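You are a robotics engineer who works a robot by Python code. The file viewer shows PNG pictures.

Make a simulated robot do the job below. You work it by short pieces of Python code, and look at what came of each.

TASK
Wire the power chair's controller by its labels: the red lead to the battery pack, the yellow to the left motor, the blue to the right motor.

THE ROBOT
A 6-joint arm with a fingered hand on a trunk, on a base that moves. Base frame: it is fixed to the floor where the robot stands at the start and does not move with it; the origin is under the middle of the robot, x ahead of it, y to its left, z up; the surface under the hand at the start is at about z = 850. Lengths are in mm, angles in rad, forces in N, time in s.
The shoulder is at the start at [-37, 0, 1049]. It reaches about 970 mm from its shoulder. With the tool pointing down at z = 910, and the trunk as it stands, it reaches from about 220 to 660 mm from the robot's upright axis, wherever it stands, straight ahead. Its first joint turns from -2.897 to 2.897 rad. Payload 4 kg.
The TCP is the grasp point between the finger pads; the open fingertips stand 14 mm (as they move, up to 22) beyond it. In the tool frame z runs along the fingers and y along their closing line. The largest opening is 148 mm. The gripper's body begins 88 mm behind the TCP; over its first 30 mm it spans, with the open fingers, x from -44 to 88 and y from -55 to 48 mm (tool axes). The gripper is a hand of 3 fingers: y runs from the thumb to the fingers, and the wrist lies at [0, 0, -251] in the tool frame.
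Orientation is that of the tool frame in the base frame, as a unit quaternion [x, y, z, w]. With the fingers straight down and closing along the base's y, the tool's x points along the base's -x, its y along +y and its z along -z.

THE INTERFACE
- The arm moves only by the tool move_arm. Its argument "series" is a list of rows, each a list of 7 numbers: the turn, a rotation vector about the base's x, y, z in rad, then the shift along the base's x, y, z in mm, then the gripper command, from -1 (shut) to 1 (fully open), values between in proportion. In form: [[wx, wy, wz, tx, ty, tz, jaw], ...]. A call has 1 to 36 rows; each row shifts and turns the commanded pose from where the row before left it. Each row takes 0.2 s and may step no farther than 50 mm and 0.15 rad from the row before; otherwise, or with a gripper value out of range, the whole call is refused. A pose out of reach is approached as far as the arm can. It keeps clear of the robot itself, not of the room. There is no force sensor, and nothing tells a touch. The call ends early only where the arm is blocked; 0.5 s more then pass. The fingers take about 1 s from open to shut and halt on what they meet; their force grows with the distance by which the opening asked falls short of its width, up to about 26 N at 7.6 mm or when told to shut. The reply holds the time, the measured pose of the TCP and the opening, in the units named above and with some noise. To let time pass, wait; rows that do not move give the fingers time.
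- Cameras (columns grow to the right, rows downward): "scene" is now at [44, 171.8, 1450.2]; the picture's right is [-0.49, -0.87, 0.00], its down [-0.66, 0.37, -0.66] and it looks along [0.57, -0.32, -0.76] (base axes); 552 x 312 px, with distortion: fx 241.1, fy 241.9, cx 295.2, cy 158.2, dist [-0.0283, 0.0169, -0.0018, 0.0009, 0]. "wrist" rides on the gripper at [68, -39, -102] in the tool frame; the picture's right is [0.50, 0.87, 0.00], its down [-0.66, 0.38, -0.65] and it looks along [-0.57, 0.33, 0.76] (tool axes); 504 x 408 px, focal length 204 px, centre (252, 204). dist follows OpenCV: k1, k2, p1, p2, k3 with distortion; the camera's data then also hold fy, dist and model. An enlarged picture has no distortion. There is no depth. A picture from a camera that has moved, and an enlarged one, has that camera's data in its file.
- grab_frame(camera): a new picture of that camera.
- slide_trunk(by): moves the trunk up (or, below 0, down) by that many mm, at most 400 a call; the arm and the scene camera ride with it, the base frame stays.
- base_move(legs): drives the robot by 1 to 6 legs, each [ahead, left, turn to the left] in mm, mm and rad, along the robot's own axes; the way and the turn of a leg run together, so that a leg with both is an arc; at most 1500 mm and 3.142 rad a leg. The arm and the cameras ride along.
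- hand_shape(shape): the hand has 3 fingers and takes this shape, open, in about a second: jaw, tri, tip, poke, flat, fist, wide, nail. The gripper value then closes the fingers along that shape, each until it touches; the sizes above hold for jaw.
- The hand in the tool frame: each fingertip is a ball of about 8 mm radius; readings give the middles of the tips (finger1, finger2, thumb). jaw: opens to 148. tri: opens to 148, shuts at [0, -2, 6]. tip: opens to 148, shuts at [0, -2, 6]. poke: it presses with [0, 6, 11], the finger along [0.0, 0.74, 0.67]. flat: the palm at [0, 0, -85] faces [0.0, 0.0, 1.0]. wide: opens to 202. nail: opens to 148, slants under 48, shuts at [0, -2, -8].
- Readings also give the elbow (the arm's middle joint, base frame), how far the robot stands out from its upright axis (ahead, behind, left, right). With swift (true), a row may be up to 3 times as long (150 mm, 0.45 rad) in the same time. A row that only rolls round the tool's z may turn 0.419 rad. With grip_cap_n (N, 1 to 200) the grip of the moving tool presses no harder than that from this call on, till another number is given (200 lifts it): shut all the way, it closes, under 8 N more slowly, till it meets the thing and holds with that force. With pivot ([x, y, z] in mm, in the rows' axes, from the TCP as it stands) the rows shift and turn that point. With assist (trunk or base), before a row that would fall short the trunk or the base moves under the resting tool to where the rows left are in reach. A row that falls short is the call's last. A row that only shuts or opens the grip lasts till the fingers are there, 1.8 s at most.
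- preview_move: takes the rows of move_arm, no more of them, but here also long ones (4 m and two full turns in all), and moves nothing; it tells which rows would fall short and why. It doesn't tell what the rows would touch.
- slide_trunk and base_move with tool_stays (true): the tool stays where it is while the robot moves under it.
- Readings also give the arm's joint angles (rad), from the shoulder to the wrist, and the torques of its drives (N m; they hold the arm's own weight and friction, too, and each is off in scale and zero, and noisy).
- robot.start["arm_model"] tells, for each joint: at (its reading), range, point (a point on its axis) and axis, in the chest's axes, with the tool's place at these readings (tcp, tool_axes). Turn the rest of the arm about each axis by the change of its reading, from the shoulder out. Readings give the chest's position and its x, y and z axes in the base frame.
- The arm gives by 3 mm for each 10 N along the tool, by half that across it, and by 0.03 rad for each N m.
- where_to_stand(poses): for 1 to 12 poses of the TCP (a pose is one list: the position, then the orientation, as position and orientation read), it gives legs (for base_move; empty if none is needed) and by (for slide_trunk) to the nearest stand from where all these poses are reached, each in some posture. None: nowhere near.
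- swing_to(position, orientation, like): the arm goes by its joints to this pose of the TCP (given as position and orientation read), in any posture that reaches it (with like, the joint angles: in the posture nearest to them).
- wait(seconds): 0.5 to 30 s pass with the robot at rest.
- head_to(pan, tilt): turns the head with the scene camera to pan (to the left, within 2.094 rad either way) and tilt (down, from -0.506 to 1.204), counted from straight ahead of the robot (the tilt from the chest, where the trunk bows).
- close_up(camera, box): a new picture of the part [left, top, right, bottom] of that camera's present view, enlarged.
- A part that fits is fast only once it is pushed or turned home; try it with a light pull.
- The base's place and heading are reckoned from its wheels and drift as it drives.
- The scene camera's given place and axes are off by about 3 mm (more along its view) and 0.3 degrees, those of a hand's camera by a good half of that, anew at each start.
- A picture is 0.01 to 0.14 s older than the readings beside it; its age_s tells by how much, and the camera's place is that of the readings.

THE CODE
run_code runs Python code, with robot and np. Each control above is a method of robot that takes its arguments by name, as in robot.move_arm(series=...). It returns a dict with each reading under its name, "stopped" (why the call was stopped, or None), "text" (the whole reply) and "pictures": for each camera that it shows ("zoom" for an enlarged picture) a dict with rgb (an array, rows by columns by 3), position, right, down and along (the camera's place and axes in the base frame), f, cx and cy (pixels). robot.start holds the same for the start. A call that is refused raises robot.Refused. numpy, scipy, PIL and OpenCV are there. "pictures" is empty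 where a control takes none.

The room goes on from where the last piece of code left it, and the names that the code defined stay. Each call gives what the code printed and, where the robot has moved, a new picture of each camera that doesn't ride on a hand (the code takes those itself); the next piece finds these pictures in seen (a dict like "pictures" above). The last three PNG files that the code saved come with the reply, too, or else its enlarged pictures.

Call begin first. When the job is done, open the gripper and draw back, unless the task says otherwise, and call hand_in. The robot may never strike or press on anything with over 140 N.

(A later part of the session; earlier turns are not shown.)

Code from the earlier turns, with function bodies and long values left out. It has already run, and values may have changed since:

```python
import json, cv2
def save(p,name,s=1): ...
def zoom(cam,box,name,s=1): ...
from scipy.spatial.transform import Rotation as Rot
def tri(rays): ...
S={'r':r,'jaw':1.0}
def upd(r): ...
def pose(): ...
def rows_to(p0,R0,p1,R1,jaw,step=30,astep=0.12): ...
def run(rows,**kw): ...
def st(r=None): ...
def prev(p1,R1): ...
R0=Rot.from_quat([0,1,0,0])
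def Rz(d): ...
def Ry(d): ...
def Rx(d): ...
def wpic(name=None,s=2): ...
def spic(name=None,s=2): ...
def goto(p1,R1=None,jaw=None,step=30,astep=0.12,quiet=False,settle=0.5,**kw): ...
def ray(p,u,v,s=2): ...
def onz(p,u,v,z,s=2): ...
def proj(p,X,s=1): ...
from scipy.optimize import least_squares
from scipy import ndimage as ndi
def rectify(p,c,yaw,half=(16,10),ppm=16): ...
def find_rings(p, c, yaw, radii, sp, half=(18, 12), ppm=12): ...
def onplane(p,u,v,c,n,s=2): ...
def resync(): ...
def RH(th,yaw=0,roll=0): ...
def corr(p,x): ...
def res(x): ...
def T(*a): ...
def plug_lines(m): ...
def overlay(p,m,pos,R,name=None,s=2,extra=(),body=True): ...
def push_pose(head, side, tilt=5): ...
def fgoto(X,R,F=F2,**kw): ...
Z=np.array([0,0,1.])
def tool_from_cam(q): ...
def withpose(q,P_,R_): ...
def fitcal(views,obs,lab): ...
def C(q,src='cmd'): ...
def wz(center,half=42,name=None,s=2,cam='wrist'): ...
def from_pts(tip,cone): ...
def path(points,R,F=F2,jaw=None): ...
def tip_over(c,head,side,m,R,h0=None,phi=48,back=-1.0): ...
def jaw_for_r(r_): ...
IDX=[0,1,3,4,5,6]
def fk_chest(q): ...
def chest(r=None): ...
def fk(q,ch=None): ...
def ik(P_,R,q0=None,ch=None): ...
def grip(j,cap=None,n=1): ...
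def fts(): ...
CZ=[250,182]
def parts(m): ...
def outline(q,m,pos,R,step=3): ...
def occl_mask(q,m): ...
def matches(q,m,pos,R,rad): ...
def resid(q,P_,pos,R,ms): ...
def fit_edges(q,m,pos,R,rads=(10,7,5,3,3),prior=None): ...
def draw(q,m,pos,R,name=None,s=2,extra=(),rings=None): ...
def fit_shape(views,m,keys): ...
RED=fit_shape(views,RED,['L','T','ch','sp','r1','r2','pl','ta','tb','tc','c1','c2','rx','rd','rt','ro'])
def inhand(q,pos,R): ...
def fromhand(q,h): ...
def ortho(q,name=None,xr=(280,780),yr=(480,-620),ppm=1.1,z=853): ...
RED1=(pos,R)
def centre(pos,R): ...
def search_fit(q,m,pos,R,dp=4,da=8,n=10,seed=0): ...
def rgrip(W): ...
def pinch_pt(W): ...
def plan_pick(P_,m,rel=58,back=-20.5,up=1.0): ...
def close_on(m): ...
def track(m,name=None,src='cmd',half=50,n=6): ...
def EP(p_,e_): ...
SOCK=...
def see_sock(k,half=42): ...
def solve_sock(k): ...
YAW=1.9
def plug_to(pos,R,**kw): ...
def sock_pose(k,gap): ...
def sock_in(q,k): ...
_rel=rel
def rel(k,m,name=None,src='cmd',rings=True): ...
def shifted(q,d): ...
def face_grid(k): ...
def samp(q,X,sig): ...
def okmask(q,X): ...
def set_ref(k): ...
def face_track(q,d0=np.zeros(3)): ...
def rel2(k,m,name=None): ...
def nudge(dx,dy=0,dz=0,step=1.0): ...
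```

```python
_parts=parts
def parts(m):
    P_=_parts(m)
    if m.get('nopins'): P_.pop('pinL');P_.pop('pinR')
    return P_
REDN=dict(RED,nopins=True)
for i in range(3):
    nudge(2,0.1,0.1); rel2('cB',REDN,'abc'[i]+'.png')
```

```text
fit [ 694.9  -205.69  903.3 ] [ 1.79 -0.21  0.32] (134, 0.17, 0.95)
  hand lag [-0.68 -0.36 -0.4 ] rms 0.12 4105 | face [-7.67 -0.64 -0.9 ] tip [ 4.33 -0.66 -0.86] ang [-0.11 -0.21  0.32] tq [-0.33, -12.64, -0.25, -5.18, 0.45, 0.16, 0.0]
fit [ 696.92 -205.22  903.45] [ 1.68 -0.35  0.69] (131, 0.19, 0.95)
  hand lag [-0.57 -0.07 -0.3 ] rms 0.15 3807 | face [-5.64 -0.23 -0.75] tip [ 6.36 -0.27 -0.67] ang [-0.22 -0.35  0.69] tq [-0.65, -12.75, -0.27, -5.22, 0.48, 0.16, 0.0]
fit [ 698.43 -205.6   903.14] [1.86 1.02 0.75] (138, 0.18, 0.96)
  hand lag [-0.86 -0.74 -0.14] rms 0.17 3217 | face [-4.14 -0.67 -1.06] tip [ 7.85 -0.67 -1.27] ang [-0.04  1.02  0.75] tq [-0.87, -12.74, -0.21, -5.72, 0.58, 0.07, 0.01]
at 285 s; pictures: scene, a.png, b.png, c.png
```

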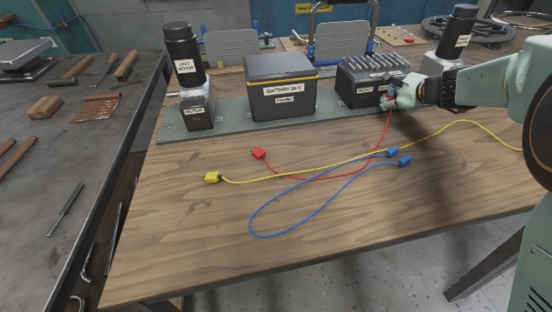

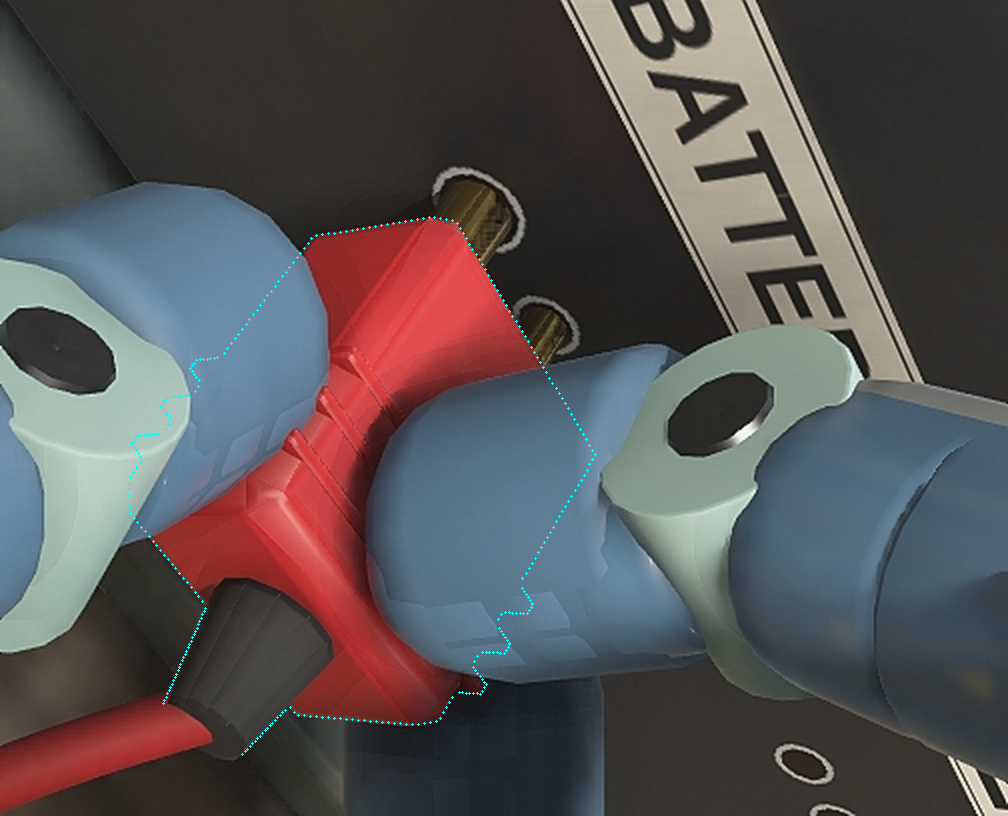

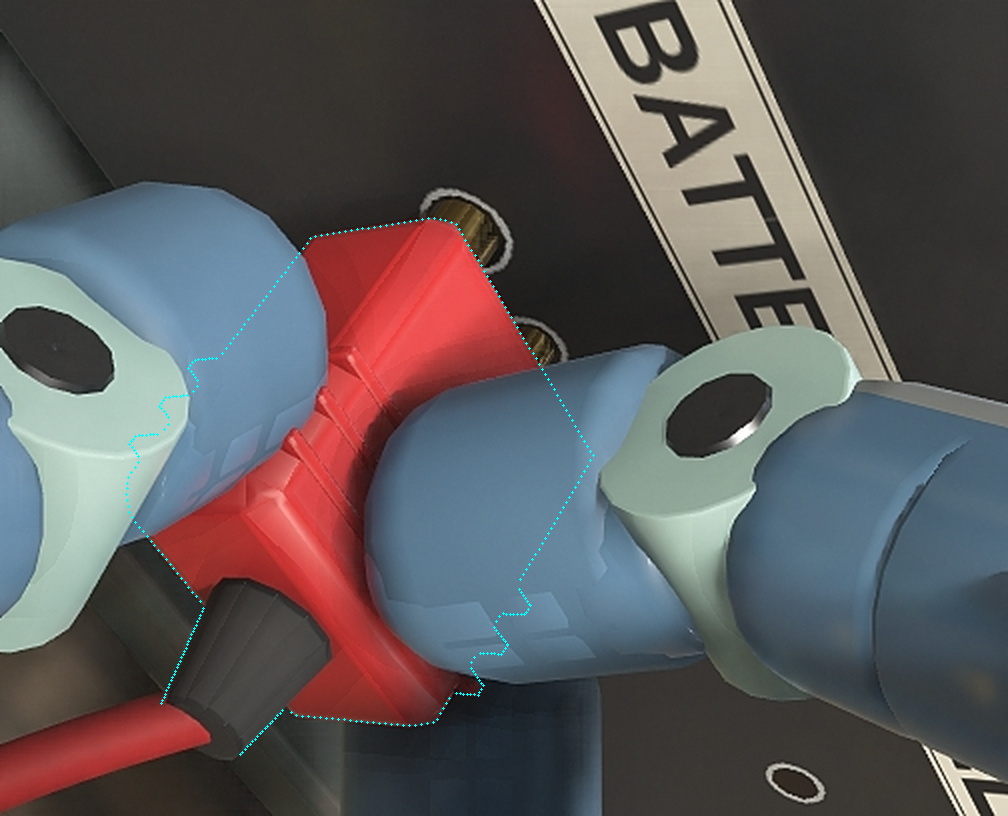

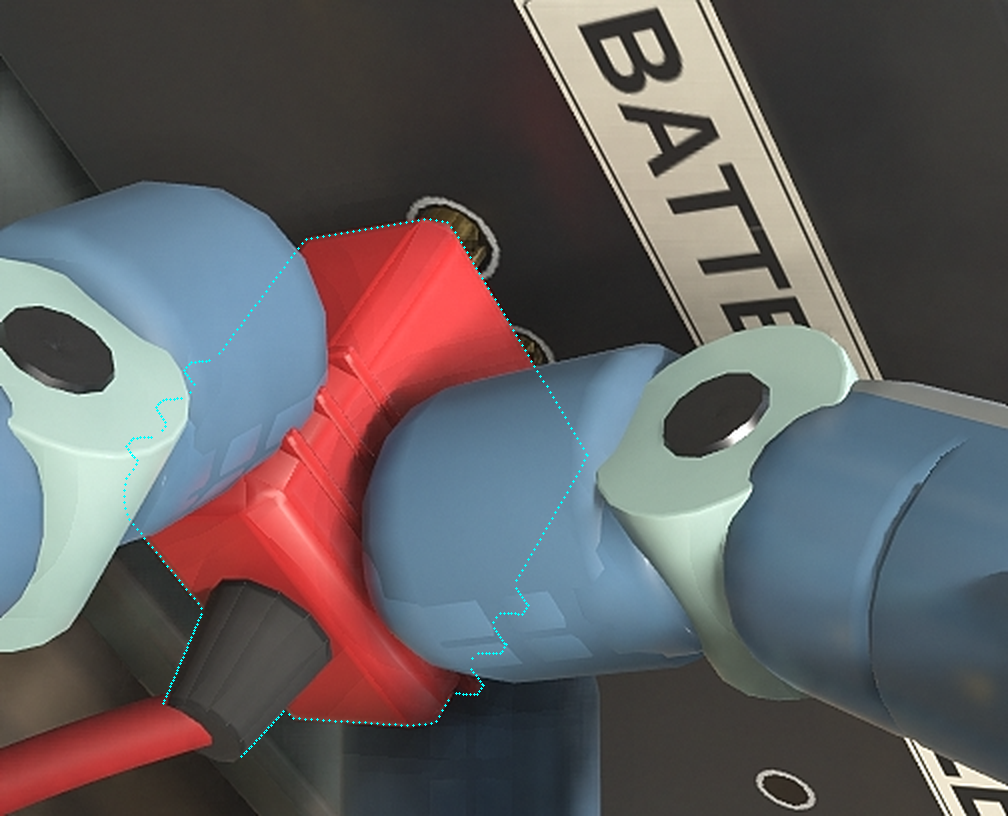

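```python
def force(t0):
    q=np.array(S['r']['joint angles']); ch=chest(); p0,_=fk(q,ch); J=[]
    for i in IDX:
        d=q.copy(); d[i]+=1e-4; J.append((fk(d,ch)[0]-p0)/1e-4/1000)
    J=np.array(J); dt=(np.array(S['r']['joint torques'])-t0)[IDX]
    F=np.linalg.lstsq(J,dt,rcond=None)[0]; return Rz(YAW).inv().apply(F)
t0=np.array([1.36,-12.6,-0.18,-4.55,0.31,0,0]); print('F',force(t0))
for i in range(4):
    nudge(2); fc=rel2('cB',REDN,'aabc'[i]+'.png'); F=force(t0); print('F',F)
    if np.linalg.norm(F)>20: break
```

```text
F [5.28 1.49 0.1 ]
fit [ 700.1  -206.25  902.45] [1.86 0.87 0.61] (133, 0.18, 0.95)
  hand lag [-1.02 -1.34 -1.  ] rms 0.24 2953 | face [-2.5  -1.36 -1.75] tip [ 9.5  -1.37 -1.93] ang [-0.04  0.87  0.61] tq [-1.66, -12.65, -0.22, -6.13, 0.68, 0.07, 0.03]
F [ 7.45  1.91 -0.02]
fit [ 701.49 -206.59  901.98] [1.99 1.24 0.73] (138, 0.16, 0.96)
  hand lag [-1.43 -1.91 -1.36] rms 0.29 2731 | face [-1.12 -1.75 -2.22] tip [10.88 -1.73 -2.47] ang [0.09 1.24 0.73] tq [-1.86, -12.44, -0.19, -6.6, 0.78, -0.01, 0.01]
F [ 9.56  1.5  -0.17]
fit [ 703.66 -206.37  902.22] [1.63 0.73 0.39] (136, 0.2, 0.96)
  hand lag [-1.32 -1.6  -1.31] rms 0.32 2545 | face [ 1.06 -1.61 -1.98] tip [13.06 -1.66 -2.13] ang [-0.27  0.73  0.39] tq [-1.74, -12.72, -0.13, -6.22, 0.75, 0.0, -0.02]
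F [7.75 1.9  0.07]
fit [ 704.74 -205.78  902.62] [1.82 0.23 0.62] (142, 0.17, 0.96)
  hand lag [-2.23 -1.07 -1.15] rms 0.29 1891 | face [ 2.16 -1.05 -1.58] tip [14.16 -1.07 -1.62] ang [-0.08  0.23  0.62] tq [-1.7, -12.53, -0.32, -6.41, 0.75, -0.06, 0.0]
F [ 8.72  1.52 -0.08]
at 290 s; pictures: scene, a.png, b.png, c.png
```

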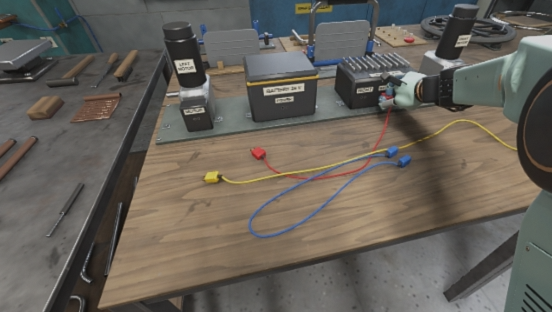

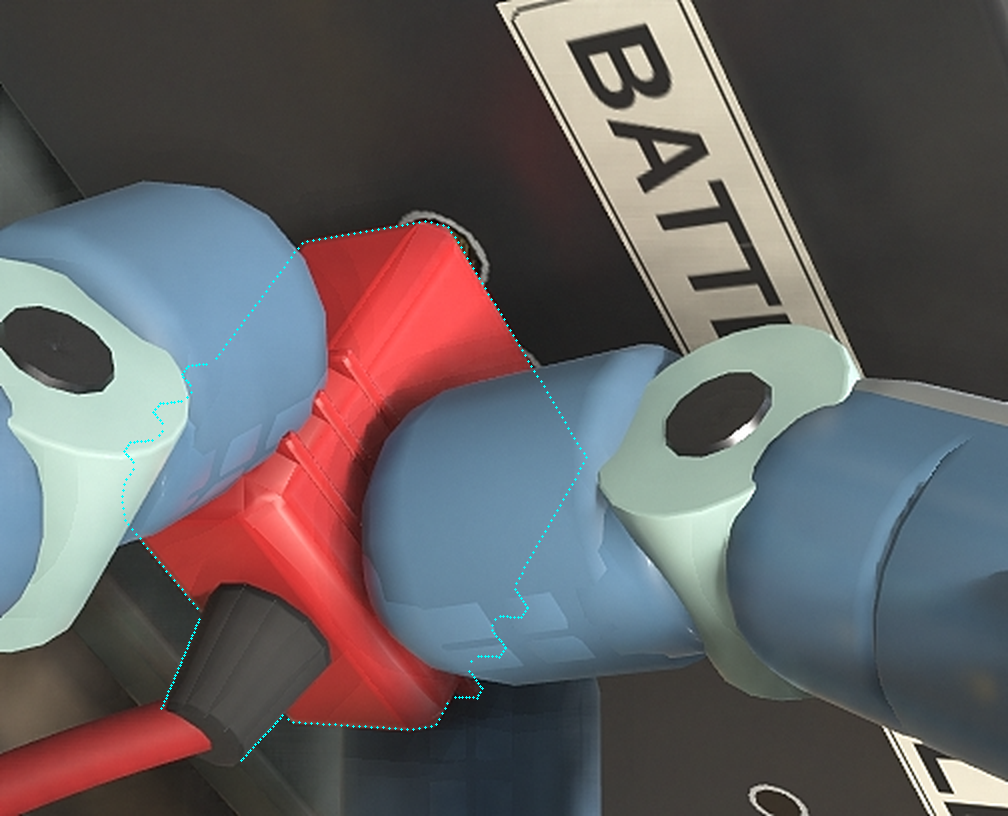

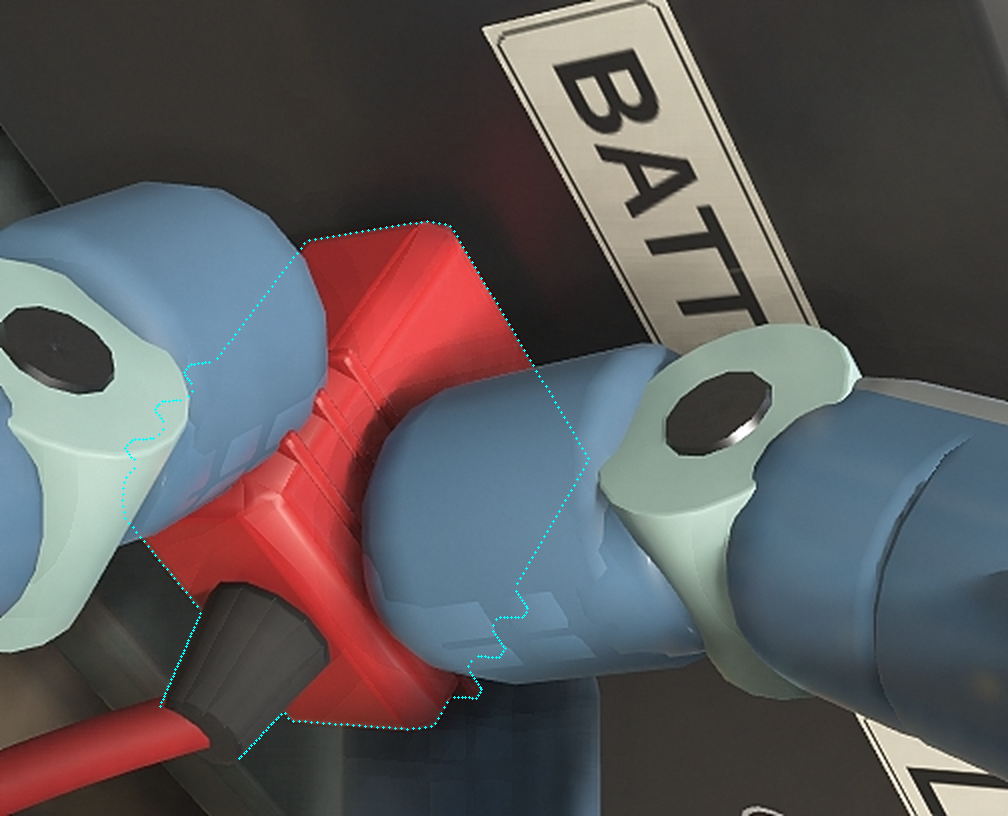

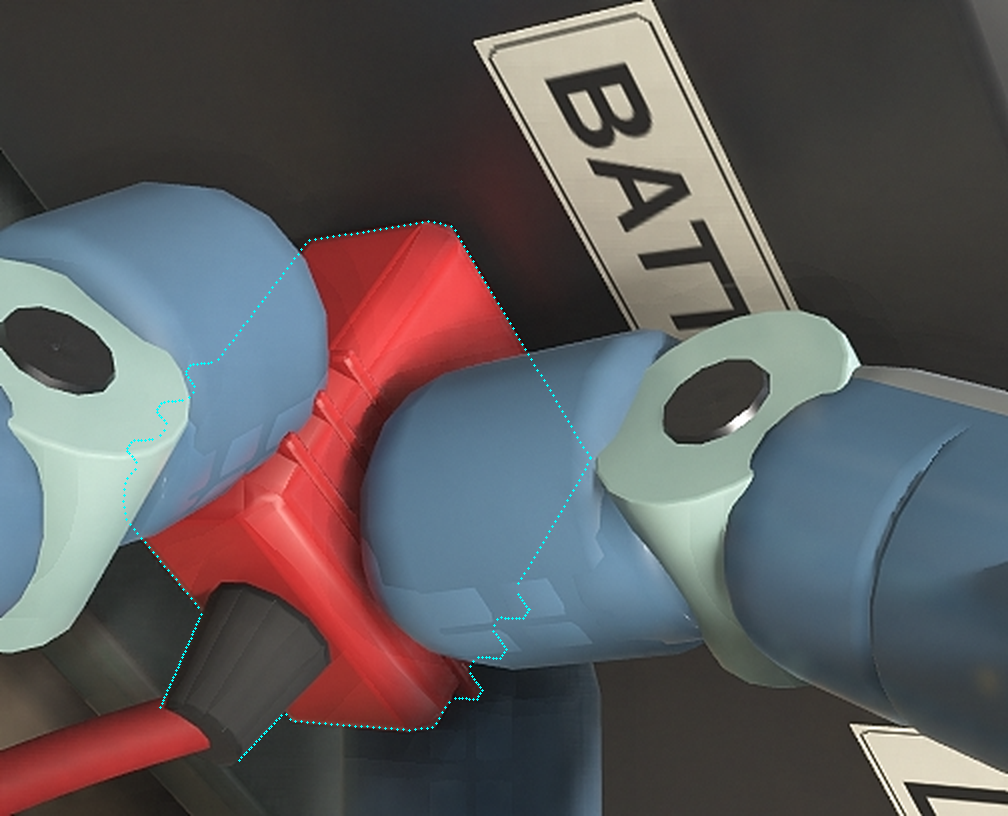

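```python
for i in range(4):
    nudge(1.5); fc=rel2('cB',REDN,'aabc'[i]+'.png'); F=force(t0); print('F',F,S['r']['fingertips'])
    if np.linalg.norm(F)>19: break
```

```text
fit [ 704.74 -205.8   902.62] [1.75 0.36 0.71] (130, 0.18, 0.97)
  hand lag [-3.5  -1.05 -1.1 ] rms 0.26 1709 | face [ 2.15 -1.07 -1.58] tip [14.15 -1.1  -1.65] ang [-0.15  0.36  0.71] tq [-2.18, -12.69, -0.35, -6.96, 0.88, -0.15, 0.01]
F [10.58  1.59  0.18] [[1.2, -0.5, -3.4], [-17.8, 10.6, 6.1], [-0.3, -21.6, 5.0]]
fit [ 704.64 -205.84  902.74] [1.83 0.51 0.34] (133, 0.16, 0.98)
  hand lag [-4.33 -0.66 -1.51] rms 0.27 1772 | face [ 2.05 -1.11 -1.46] tip [14.05 -1.12 -1.56] ang [-0.07  0.51  0.34] tq [-1.62, -13.06, -0.19, -7.82, 1.04, -0.39, -0.19]
F [12.07  0.35  0.96] [[1.2, -0.5, -3.4], [-17.2, 10.5, 5.0], [-0.1, -19.7, 4.8]]
fit [ 704.82 -205.95  902.5 ] [1.68 0.64 0.5 ] (132, 0.16, 0.96)
  hand lag [-4.96 -0.83 -1.42] rms 0.26 1624 | face [ 2.23 -1.23 -1.7 ] tip [14.23 -1.27 -1.83] ang [-0.22  0.64  0.5 ] tq [-2.33, -12.75, -0.19, -8.05, 1.02, -0.48, -0.12]
F [14.12  0.62  0.51] [[1.0, 0.4, -3.4], [-16.3, 10.6, 4.6], [-0.1, -19.7, 4.8]]
fit [ 705.05 -206.13  902.27] [1.72 0.64 0.34] (134, 0.17, 0.96)
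  hand lag [-5.35 -1.04 -1.29] rms 0.26 1598 | face [ 2.45 -1.41 -1.93] tip [14.45 -1.45 -2.07] ang [-0.18  0.64  0.34] tq [-2.05, -12.56, -0.29, -8.15, 1.04, -0.59, -0.14]
F [14.66  0.02  0.39] [[-0.2, 0.3, -4.2], [-16.3, 10.6, 4.6], [-0.1, -19.7, 4.8]]
at 294 s; pictures: scene, a.png, b.png, c.png
```

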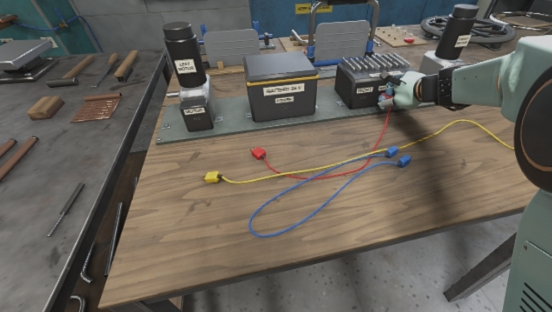

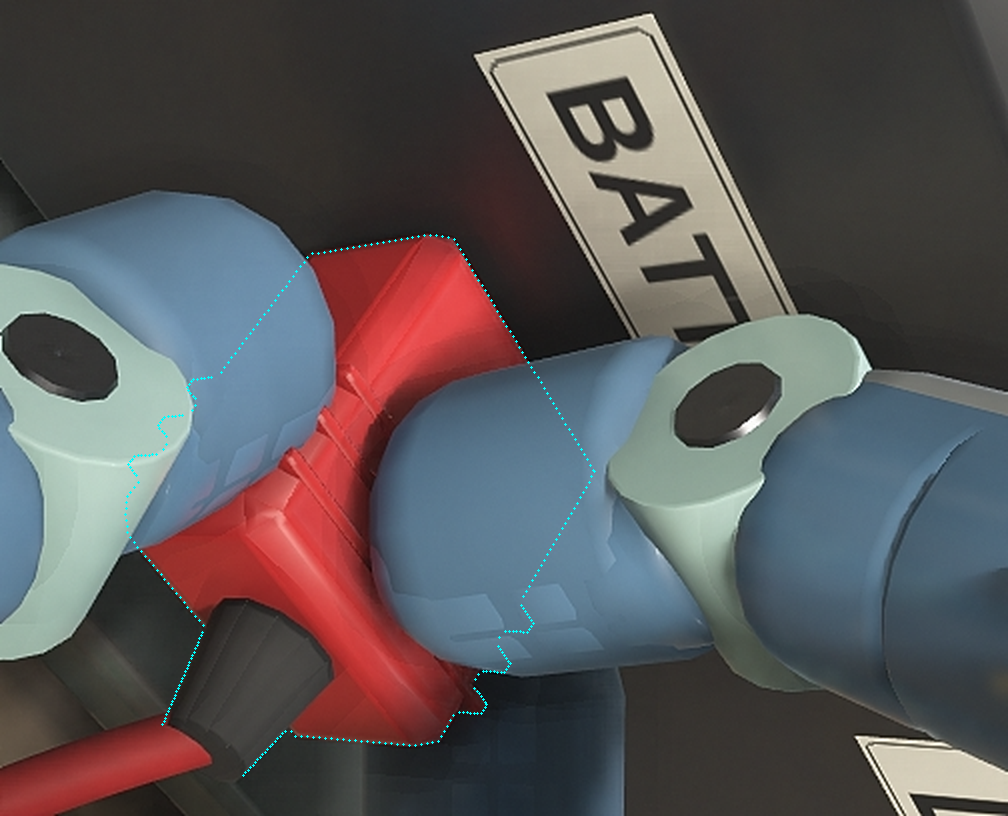

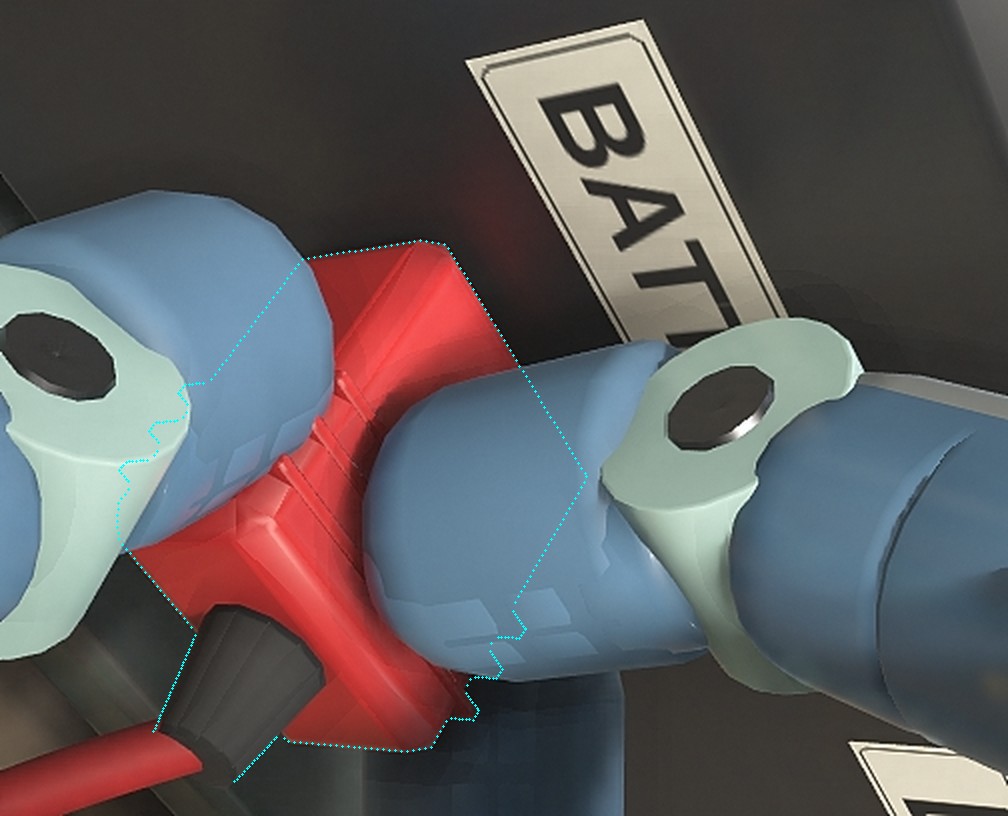

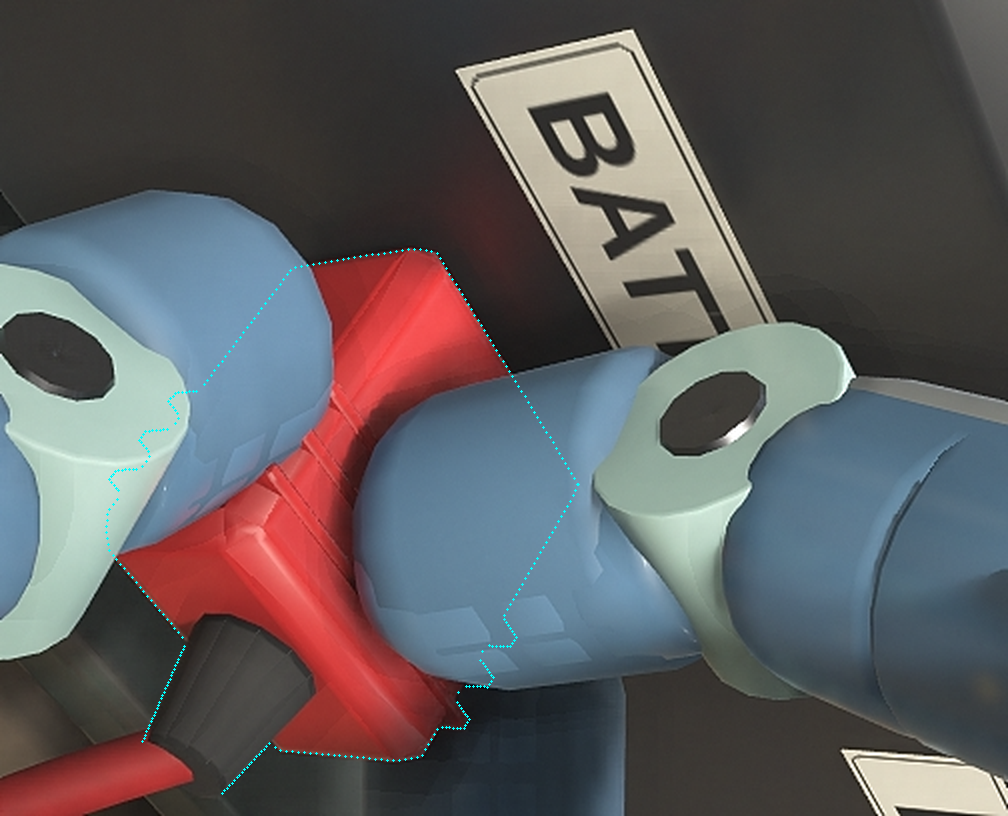

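```python
for i in range(7):
    nudge(-1.2 if i>1 else -2); F=force(t0); print('F',F)
    if F[0]<-2: break
rel2('cB',REDN,'a.png')
for i in range(7):
    nudge(1.5); F=force(t0); print('F',F)
    if F[0]>10.5: break
rel2('cB',REDN,'b.png'); print(S['r']['fingertips'])
```

```text
F [12.71  0.88  0.51]
F [ 7.47 -0.79  0.1 ]
F [ 5.54  0.02 -0.47]
F [ 3.96  0.   -0.48]
F [ 1.54 -1.21  0.55]
F [-1.13 -2.65  0.59]
F [-2.85 -3.03  0.34]
fit [ 696.84 -207.16  902.56] [ 2.57  0.22 -0.04] (136, 0.15, 0.97)
  hand lag [-5.47 -1.7  -1.27] rms 1.33 3626 | face [-5.79 -2.17 -1.64] tip [ 6.21 -2.03 -1.69] ang [ 0.67  0.22 -0.04] tq [4.08, -12.55, -0.18, -4.31, 0.13, -0.48, -0.18]
F [-1.27 -0.71 -0.03]
F [ 1.46 -0.33 -1.56]
F [ 2.19 -0.6  -1.53]
F [ 7.17  1.42 -1.25]
F [ 9.11  0.56 -0.86]
F [10.43  0.3  -0.76]
F [13.05 -0.71  0.09]
fit [ 705.47 -206.43  901.9 ] [1.84 0.56 0.55] (140, 0.19, 0.96)
  hand lag [-5.39 -1.6  -1.3 ] rms 0.33 1836 | face [ 2.86 -1.72 -2.3 ] tip [14.86 -1.74 -2.41] ang [-0.06  0.56  0.55] tq [-1.18, -12.28, -0.24, -7.67, 0.98, -0.63, -0.13]
[[0.3, -0.9, -4.6], [-16.6, 11.0, 5.0], [-0.2, -20.8, 4.7]]
at 310 s; pictures: scene, a.png, b.png
```

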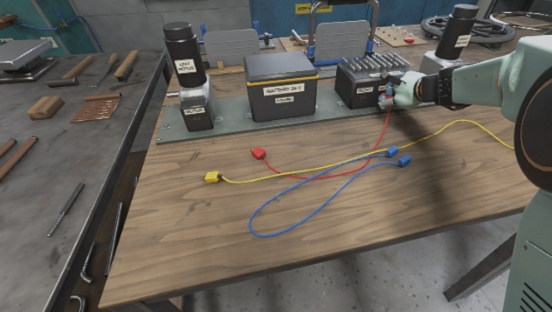

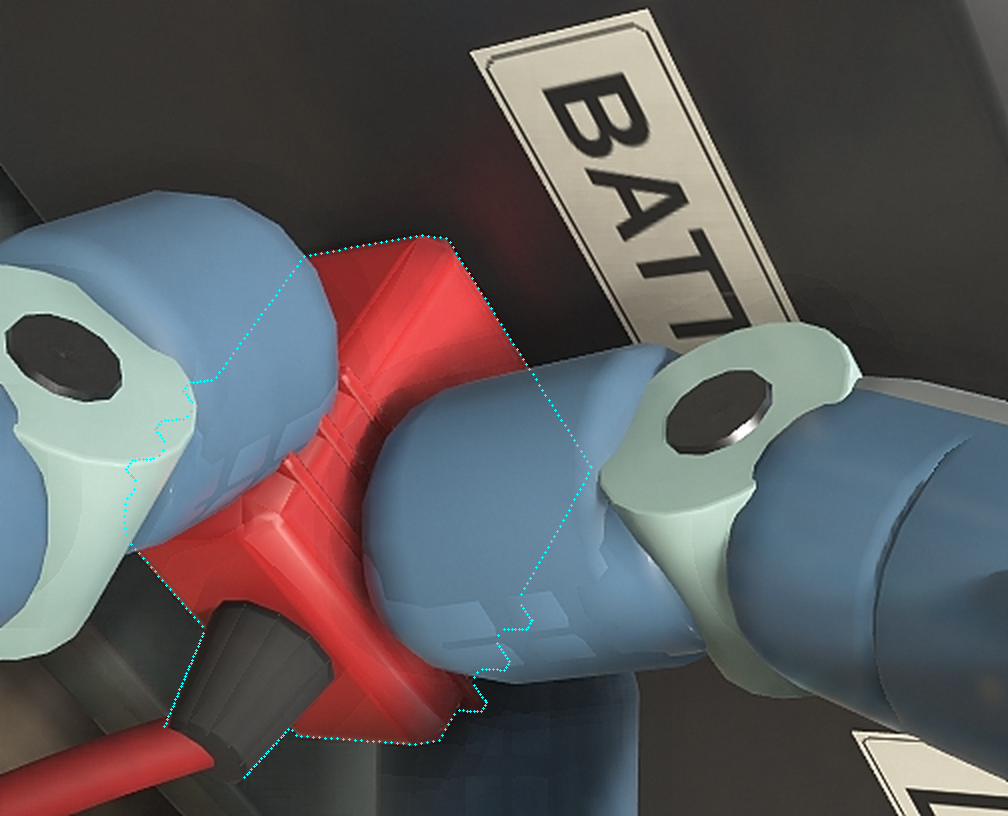

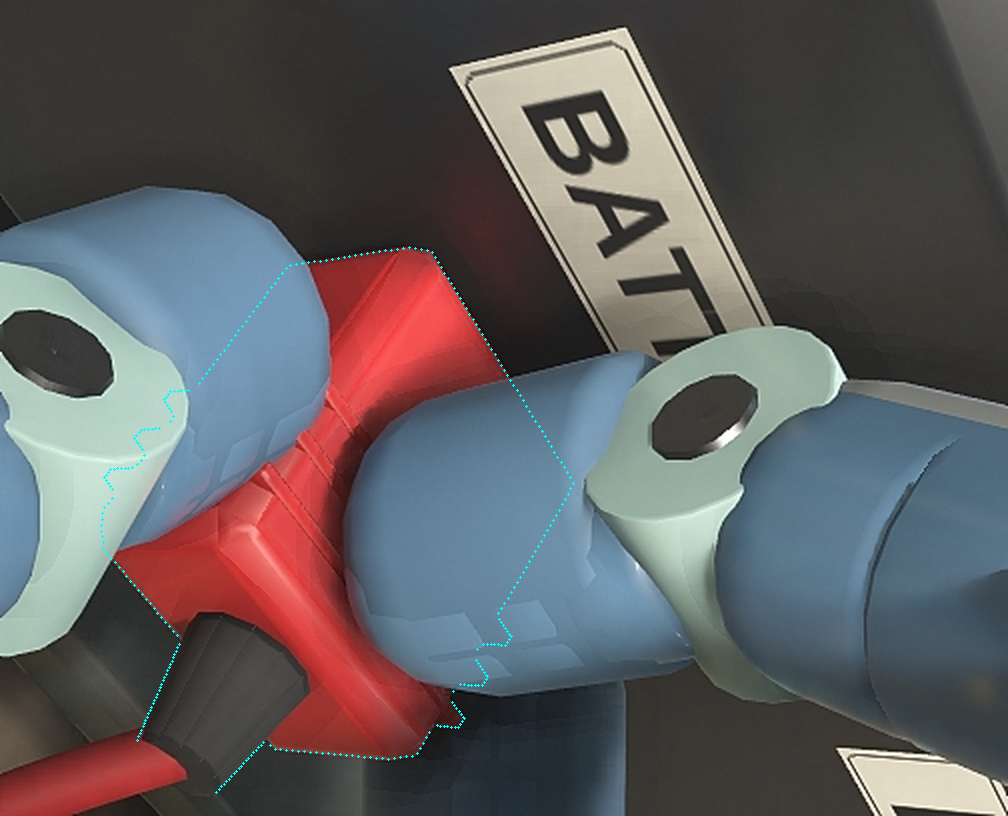

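```python
def theta(): 
    z=S['cR'].apply([0,0,1]); return np.degrees(np.arccos(-z[2]))
def pivot_to(th,n=8):
    ft=np.array(S['r']['fingertips']); pp=(ft[1]+ft[2])/2; X=S['cp']+S['cR'].apply(pp)
    ax=Rz(YAW).apply([0,1,0]); R1=Rot.from_rotvec(-ax*np.radians(th-theta()))*S['cR']
    print('theta',theta(),'->',th,ik(X-R1.apply(pp),R1))
    fgoto(X,R1,pp,step=1,astep=0.025)
nudge(-3.5); print(force(t0))
pivot_to(73); wz((256,178),56,'a.png')
grip(jaw_for_r(25.5)); wz((256,178),56,'b.png')
goto(S['cp']+Rz(YAW).apply([-8,0,3]),step=2)
goto(S['cp']+Rz(YAW).apply([-25,0,35]),step=5); wpic('c.png');
```

```text
[ 8.62  0.38 -0.72]
theta 59.2534435733367 -> 73 (array([ 0.47,  0.27,  0.  ,  1.74,  2.18,  0.6 , -1.29]), np.float64(2.1435071652415335e-13))
at [ 683.4 -203.1  918.3] err [-4.13  2.31  2.17] [0.27 0.5  0.41] j [0.471, 0.257, 0.0, 1.742, 2.149, 0.604, -1.258] w 24.9
w 32.2 r [ 4.43 23.69 24.7 ] z [-2.4  6.5  4.5] [688.4, -203.8, 918.6]
at [ 679.3 -204.8  921.3] err [-0.23  0.88  2.17] [-0.05  0.14  0.39] j [0.476, 0.244, 0.0, 1.761, 2.161, 0.614, -1.276] w 33.9
at [ 653.9 -204.9  955.4] err [-0.64  1.61  1.27] [-0.05  0.14  0.39] j [0.513, 0.15, 0.0, 1.803, 2.058, 0.616, -1.169] w 34.0
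at 320 s; pictures: scene, a.png, b.png, c.png
```

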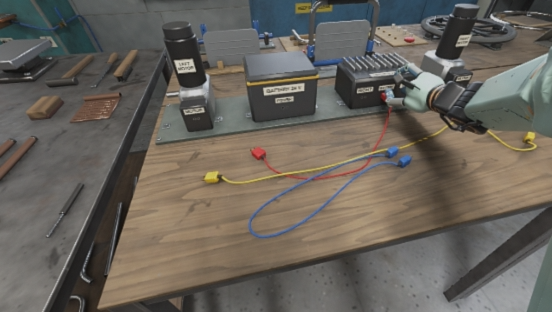

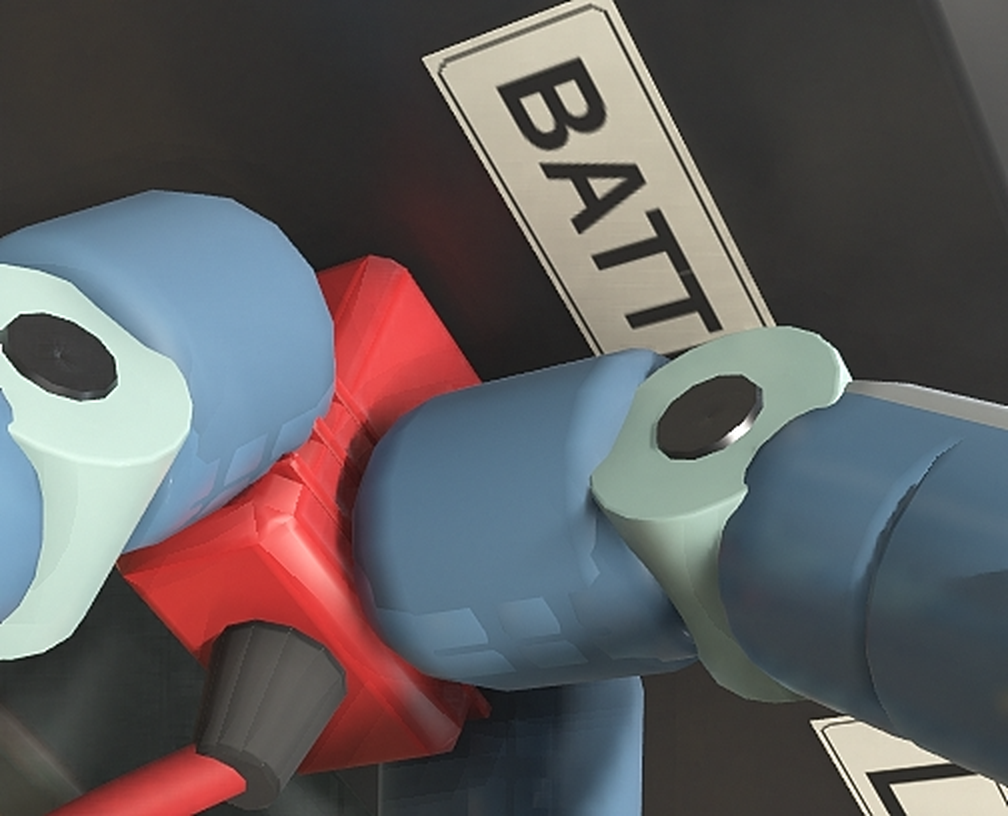

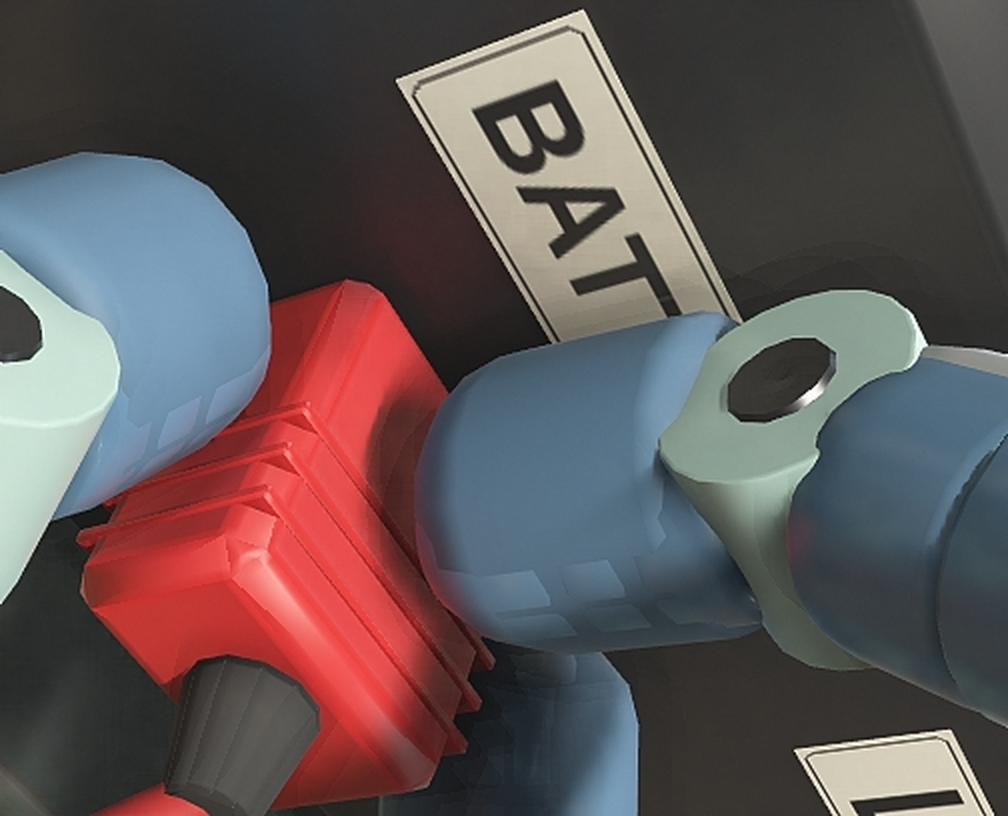

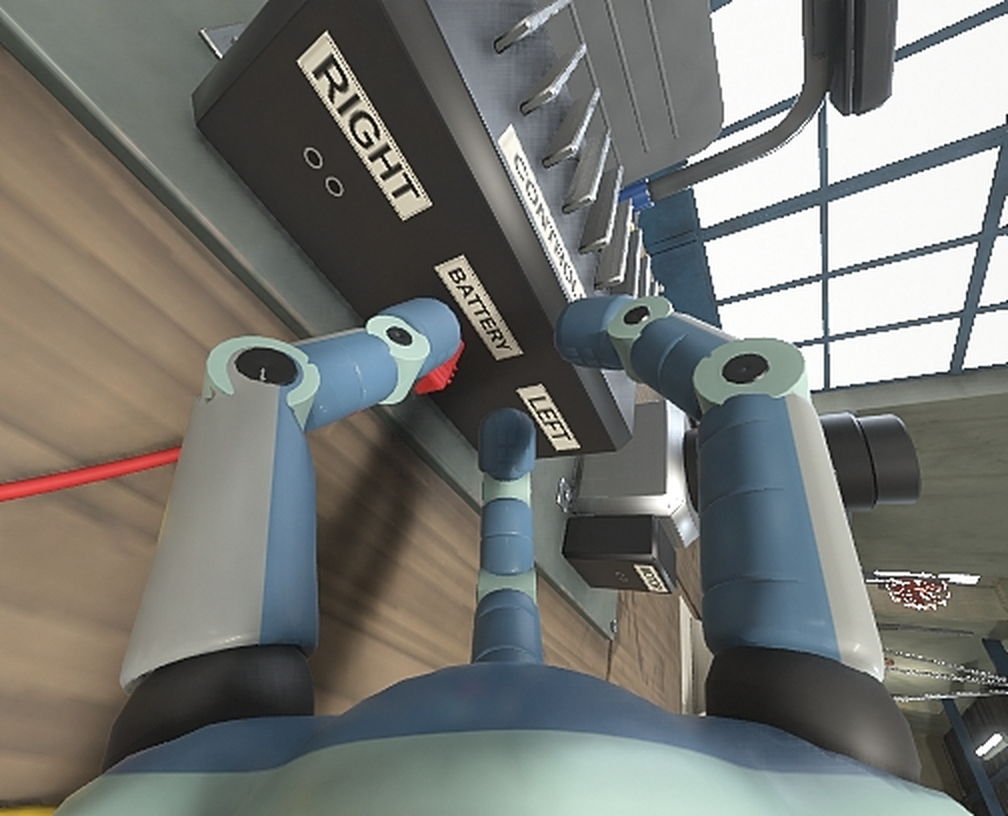

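```python
goto([620,-180,1030],RH(40,10),jaw=0.5)
Rv=Ry(-20)*Rz(-120)*R0
print(ik(np.array([715,-170,1030.]),Rv))
goto([715,-170,1030],Rv,jaw=1)
p=wz(SOCK['cB']['c']+[-15,0,0],42,'a.png'); q=C(p); print(q['position'])
a,b=search_fit(q,REDN,SOCK['cB']['c'],Rz(YAW),dp=1,da=2,n=3); print(Rz(YAW).inv().apply(a-SOCK['cB']['c']))
```

```text
at [ 620.7 -178.6 1033. ] err [0.7 1.4 3. ] [ 0.15 -0.2   0.27] j [0.511, 0.15, 0.0, 1.218, 0.611, 1.033, 0.229] w 108.7
(array([0.31, 0.68, 0.  , 0.21, 0.18, 1.59, 0.28]), np.float64(42.53358499150297))
at [ 677.8 -171.  1032.2] err [-37.2  -1.    2.2] [ 6.49 -7.15 -6.21] j [0.386, 0.644, 0.0, 0.236, 0.309, 1.592, 0.375] w 147.8
[ 676.4  -100.24 1129.62]
fit [ 698.41 -206.65  905.16] [-30.06 -11.79 -98.67] (60, 0.3, 0.77)
[-4.2  -1.71  0.96]
at 324 s; pictures: scene, a.png
```

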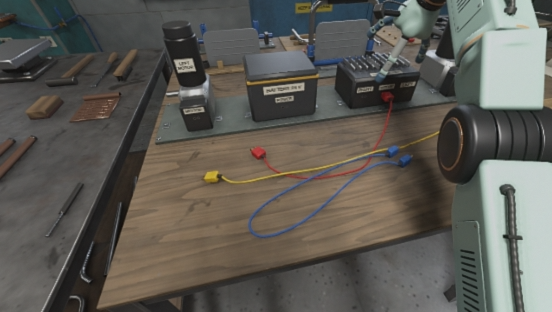

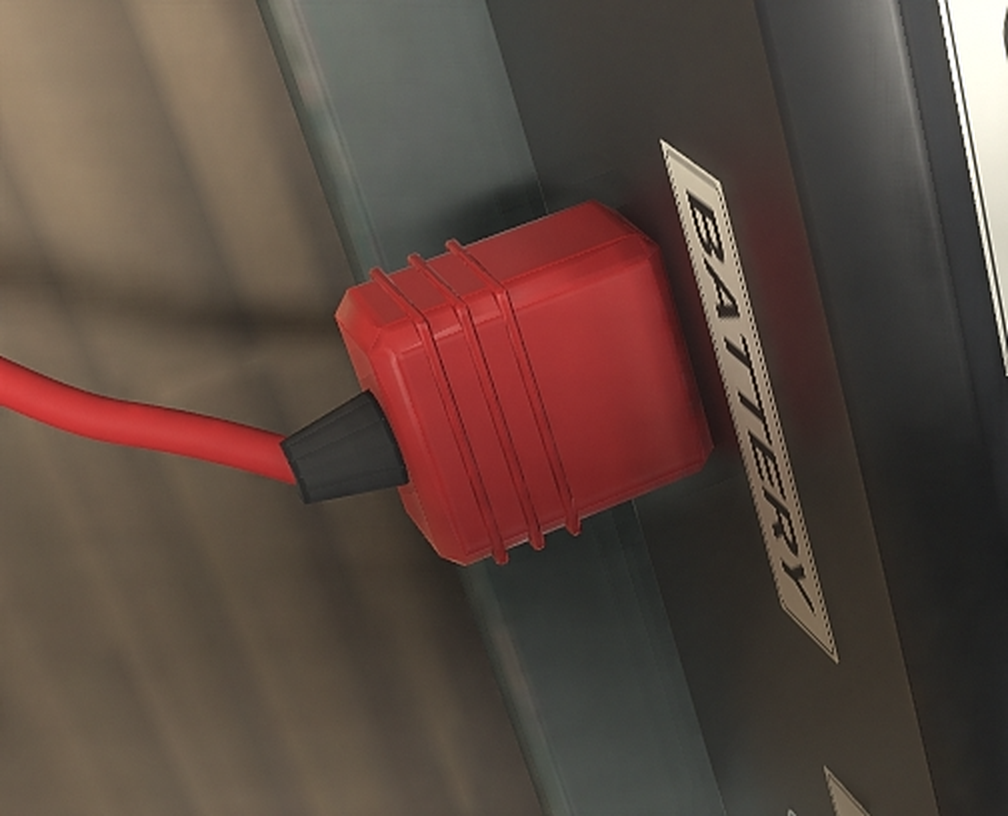

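```python
print(pose()[0])
r=upd(robot.move_arm(series=[[0,0,0,-20,0,0,1],[0,0,0,-20,0,0,1],[0,0,0,-20,0,0,1]])); r=upd(robot.wait(seconds=0.5)); print(r['text'])
def resync():
    a,b=tool_from_cam(wpic()); p_,R_=pose(); S['cp']=(a+p_)/2-np.array([0.9,0.2,0.9]); S['cR']=b; print('resync',S['cp'])
resync()
_run=run
def run(rows,**kw):
    for i in range(0,len(rows),36):
        r=upd(robot.move_arm(series=rows[i:i+36],**kw))
        if r['stopped'] or 'short' in r['text'] or 'reach' in r['text']:
            print('PROBLEM',r['text']); r['stopped']=r['stopped'] or 'short'; raise RuntimeError('move fell short')
    return r
goto([580,0,1010],RH(35,20))
goto([560,190,960],RH(40,25))
p=wz(RED1[0]+[-10,0,0],55); q=C(p); RED1=search_fit(q,RED,*RED1); draw(q,RED,*RED1,'a.png'); wpic('b.png');
```

```text
[ 677.8 -171.  1032.2]
time_s: 325.4
position: [617.6, -173.6, 1030.6]
orientation: [0.871, 0.43, 0.226, 0.076]
width: 147.8
shape: jaw
fingertips: [[71.8, 40.9, 5.7], [-71.4, 41.2, 5.4], [0.1, -82.0, 6.1]]
joint angles: [0.438, 0.269, 0.0, 0.93, 0.354, 1.307, 0.229]
joint torques: [1.0, -12.7, -0.23, -4.53, 0.16, -0.31, 0.03]
elbow: [190.4, -60.2, 1165.3]
trunk travel left (down, up): [-10.0, 307.0]
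robot x, y, heading: [-0.5, 3.1, 0.002]
stands out: [700.0, 308.0, 349.0, 264.0]
chest position: [-41.9, 0.5, 861.6]
chest axes: [[0.97, 0.0, -0.2431], [0.0, 1.0, 0.0], [0.2431, 0.0, 0.97]]
head pan, tilt: [-0.199, 0.75]
resync [ 617.   -173.14 1030.32]
at [ 581.1    0.9 1011.8] err [1.1 0.9 1.8] [-0.13 -0.12  0.23] j [0.136, -0.04, 0.0, 1.47, 0.37, 0.942, 0.435] w 147.8
at [559.1 190.8 962.2] err [-0.9  0.8  2.2] [ 0.15 -0.1   0.07] j [-0.342, -0.065, 0.0, 1.696, 0.012, 0.581, 0.904] w 147.8
fit [579.87 204.59 856.9 ] [33.21  0.1   0.83] (338, 0.17, 0.92)
at 330 s; pictures: scene, a.png, b.png
```

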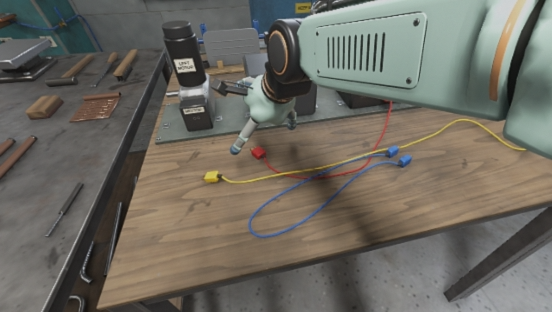

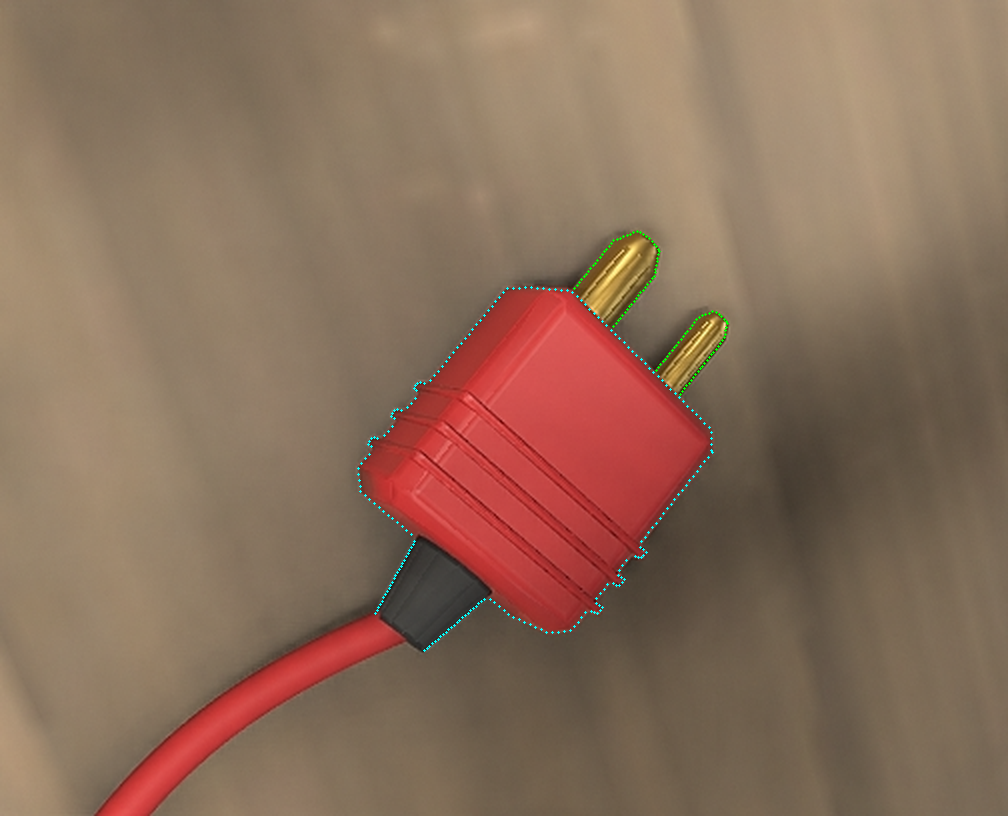

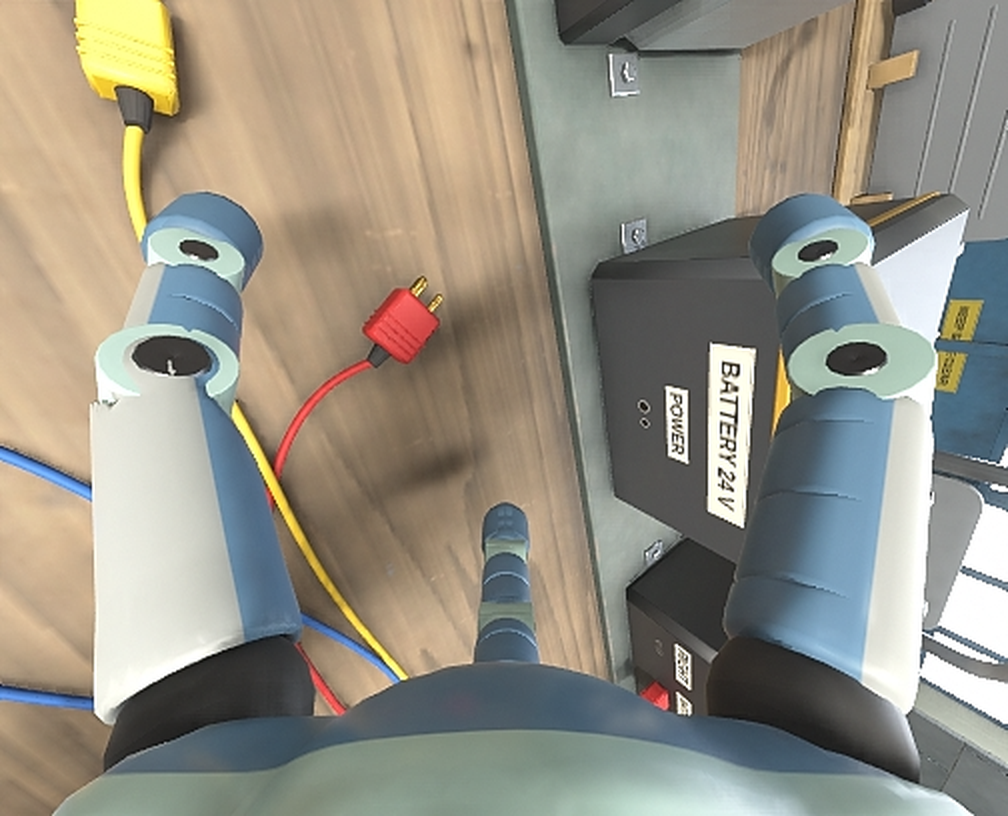

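```python
RED1=(RED1[0]+np.array([-1,0.3,2.0]),RED1[1])
G,Rg,PP,jo=plan_pick(RED1,RED,rel=53,back=-21.5); print(G,ik(G-Rg.apply(PP),Rg))
goto(None,jaw=jo); grip(jo)
fgoto(G+Z*14,Rg,PP,step=6,astep=0.04)
p=wz(CZ,55); q=C(p); RED1=search_fit(q,RED,*RED1); draw(q,RED,*RED1,'a.png');
```

```text
[560.89 193.11 862.5 ] (array([-0.23, -0.01,  0.  ,  2.01,  1.49,  0.24, -0.71]), np.float64(3.518941745653661e-13))
at [559.1 190.8 962.2] err [-0.9  0.8  2.2] [ 0.15 -0.1   0.07] j [-0.342, -0.065, 0.0, 1.696, 0.012, 0.581, 0.904] w 40.9
w 40.9 r [28.57 28.93 29.3 ] z [5.7 6.3 5.6] [559.1, 190.8, 962.2]
at [562.2 194.9 890.9] err [-0.17  0.82  2.93] [-0.19 -0.22  0.44] j [-0.237, -0.033, 0.0, 1.993, 1.335, 0.25, -0.55] w 40.9
fit [579.05 204.32 856.79] [33.26  0.2   0.91] (313, 0.23, 0.98)
at 337 s; pictures: scene, a.png
```

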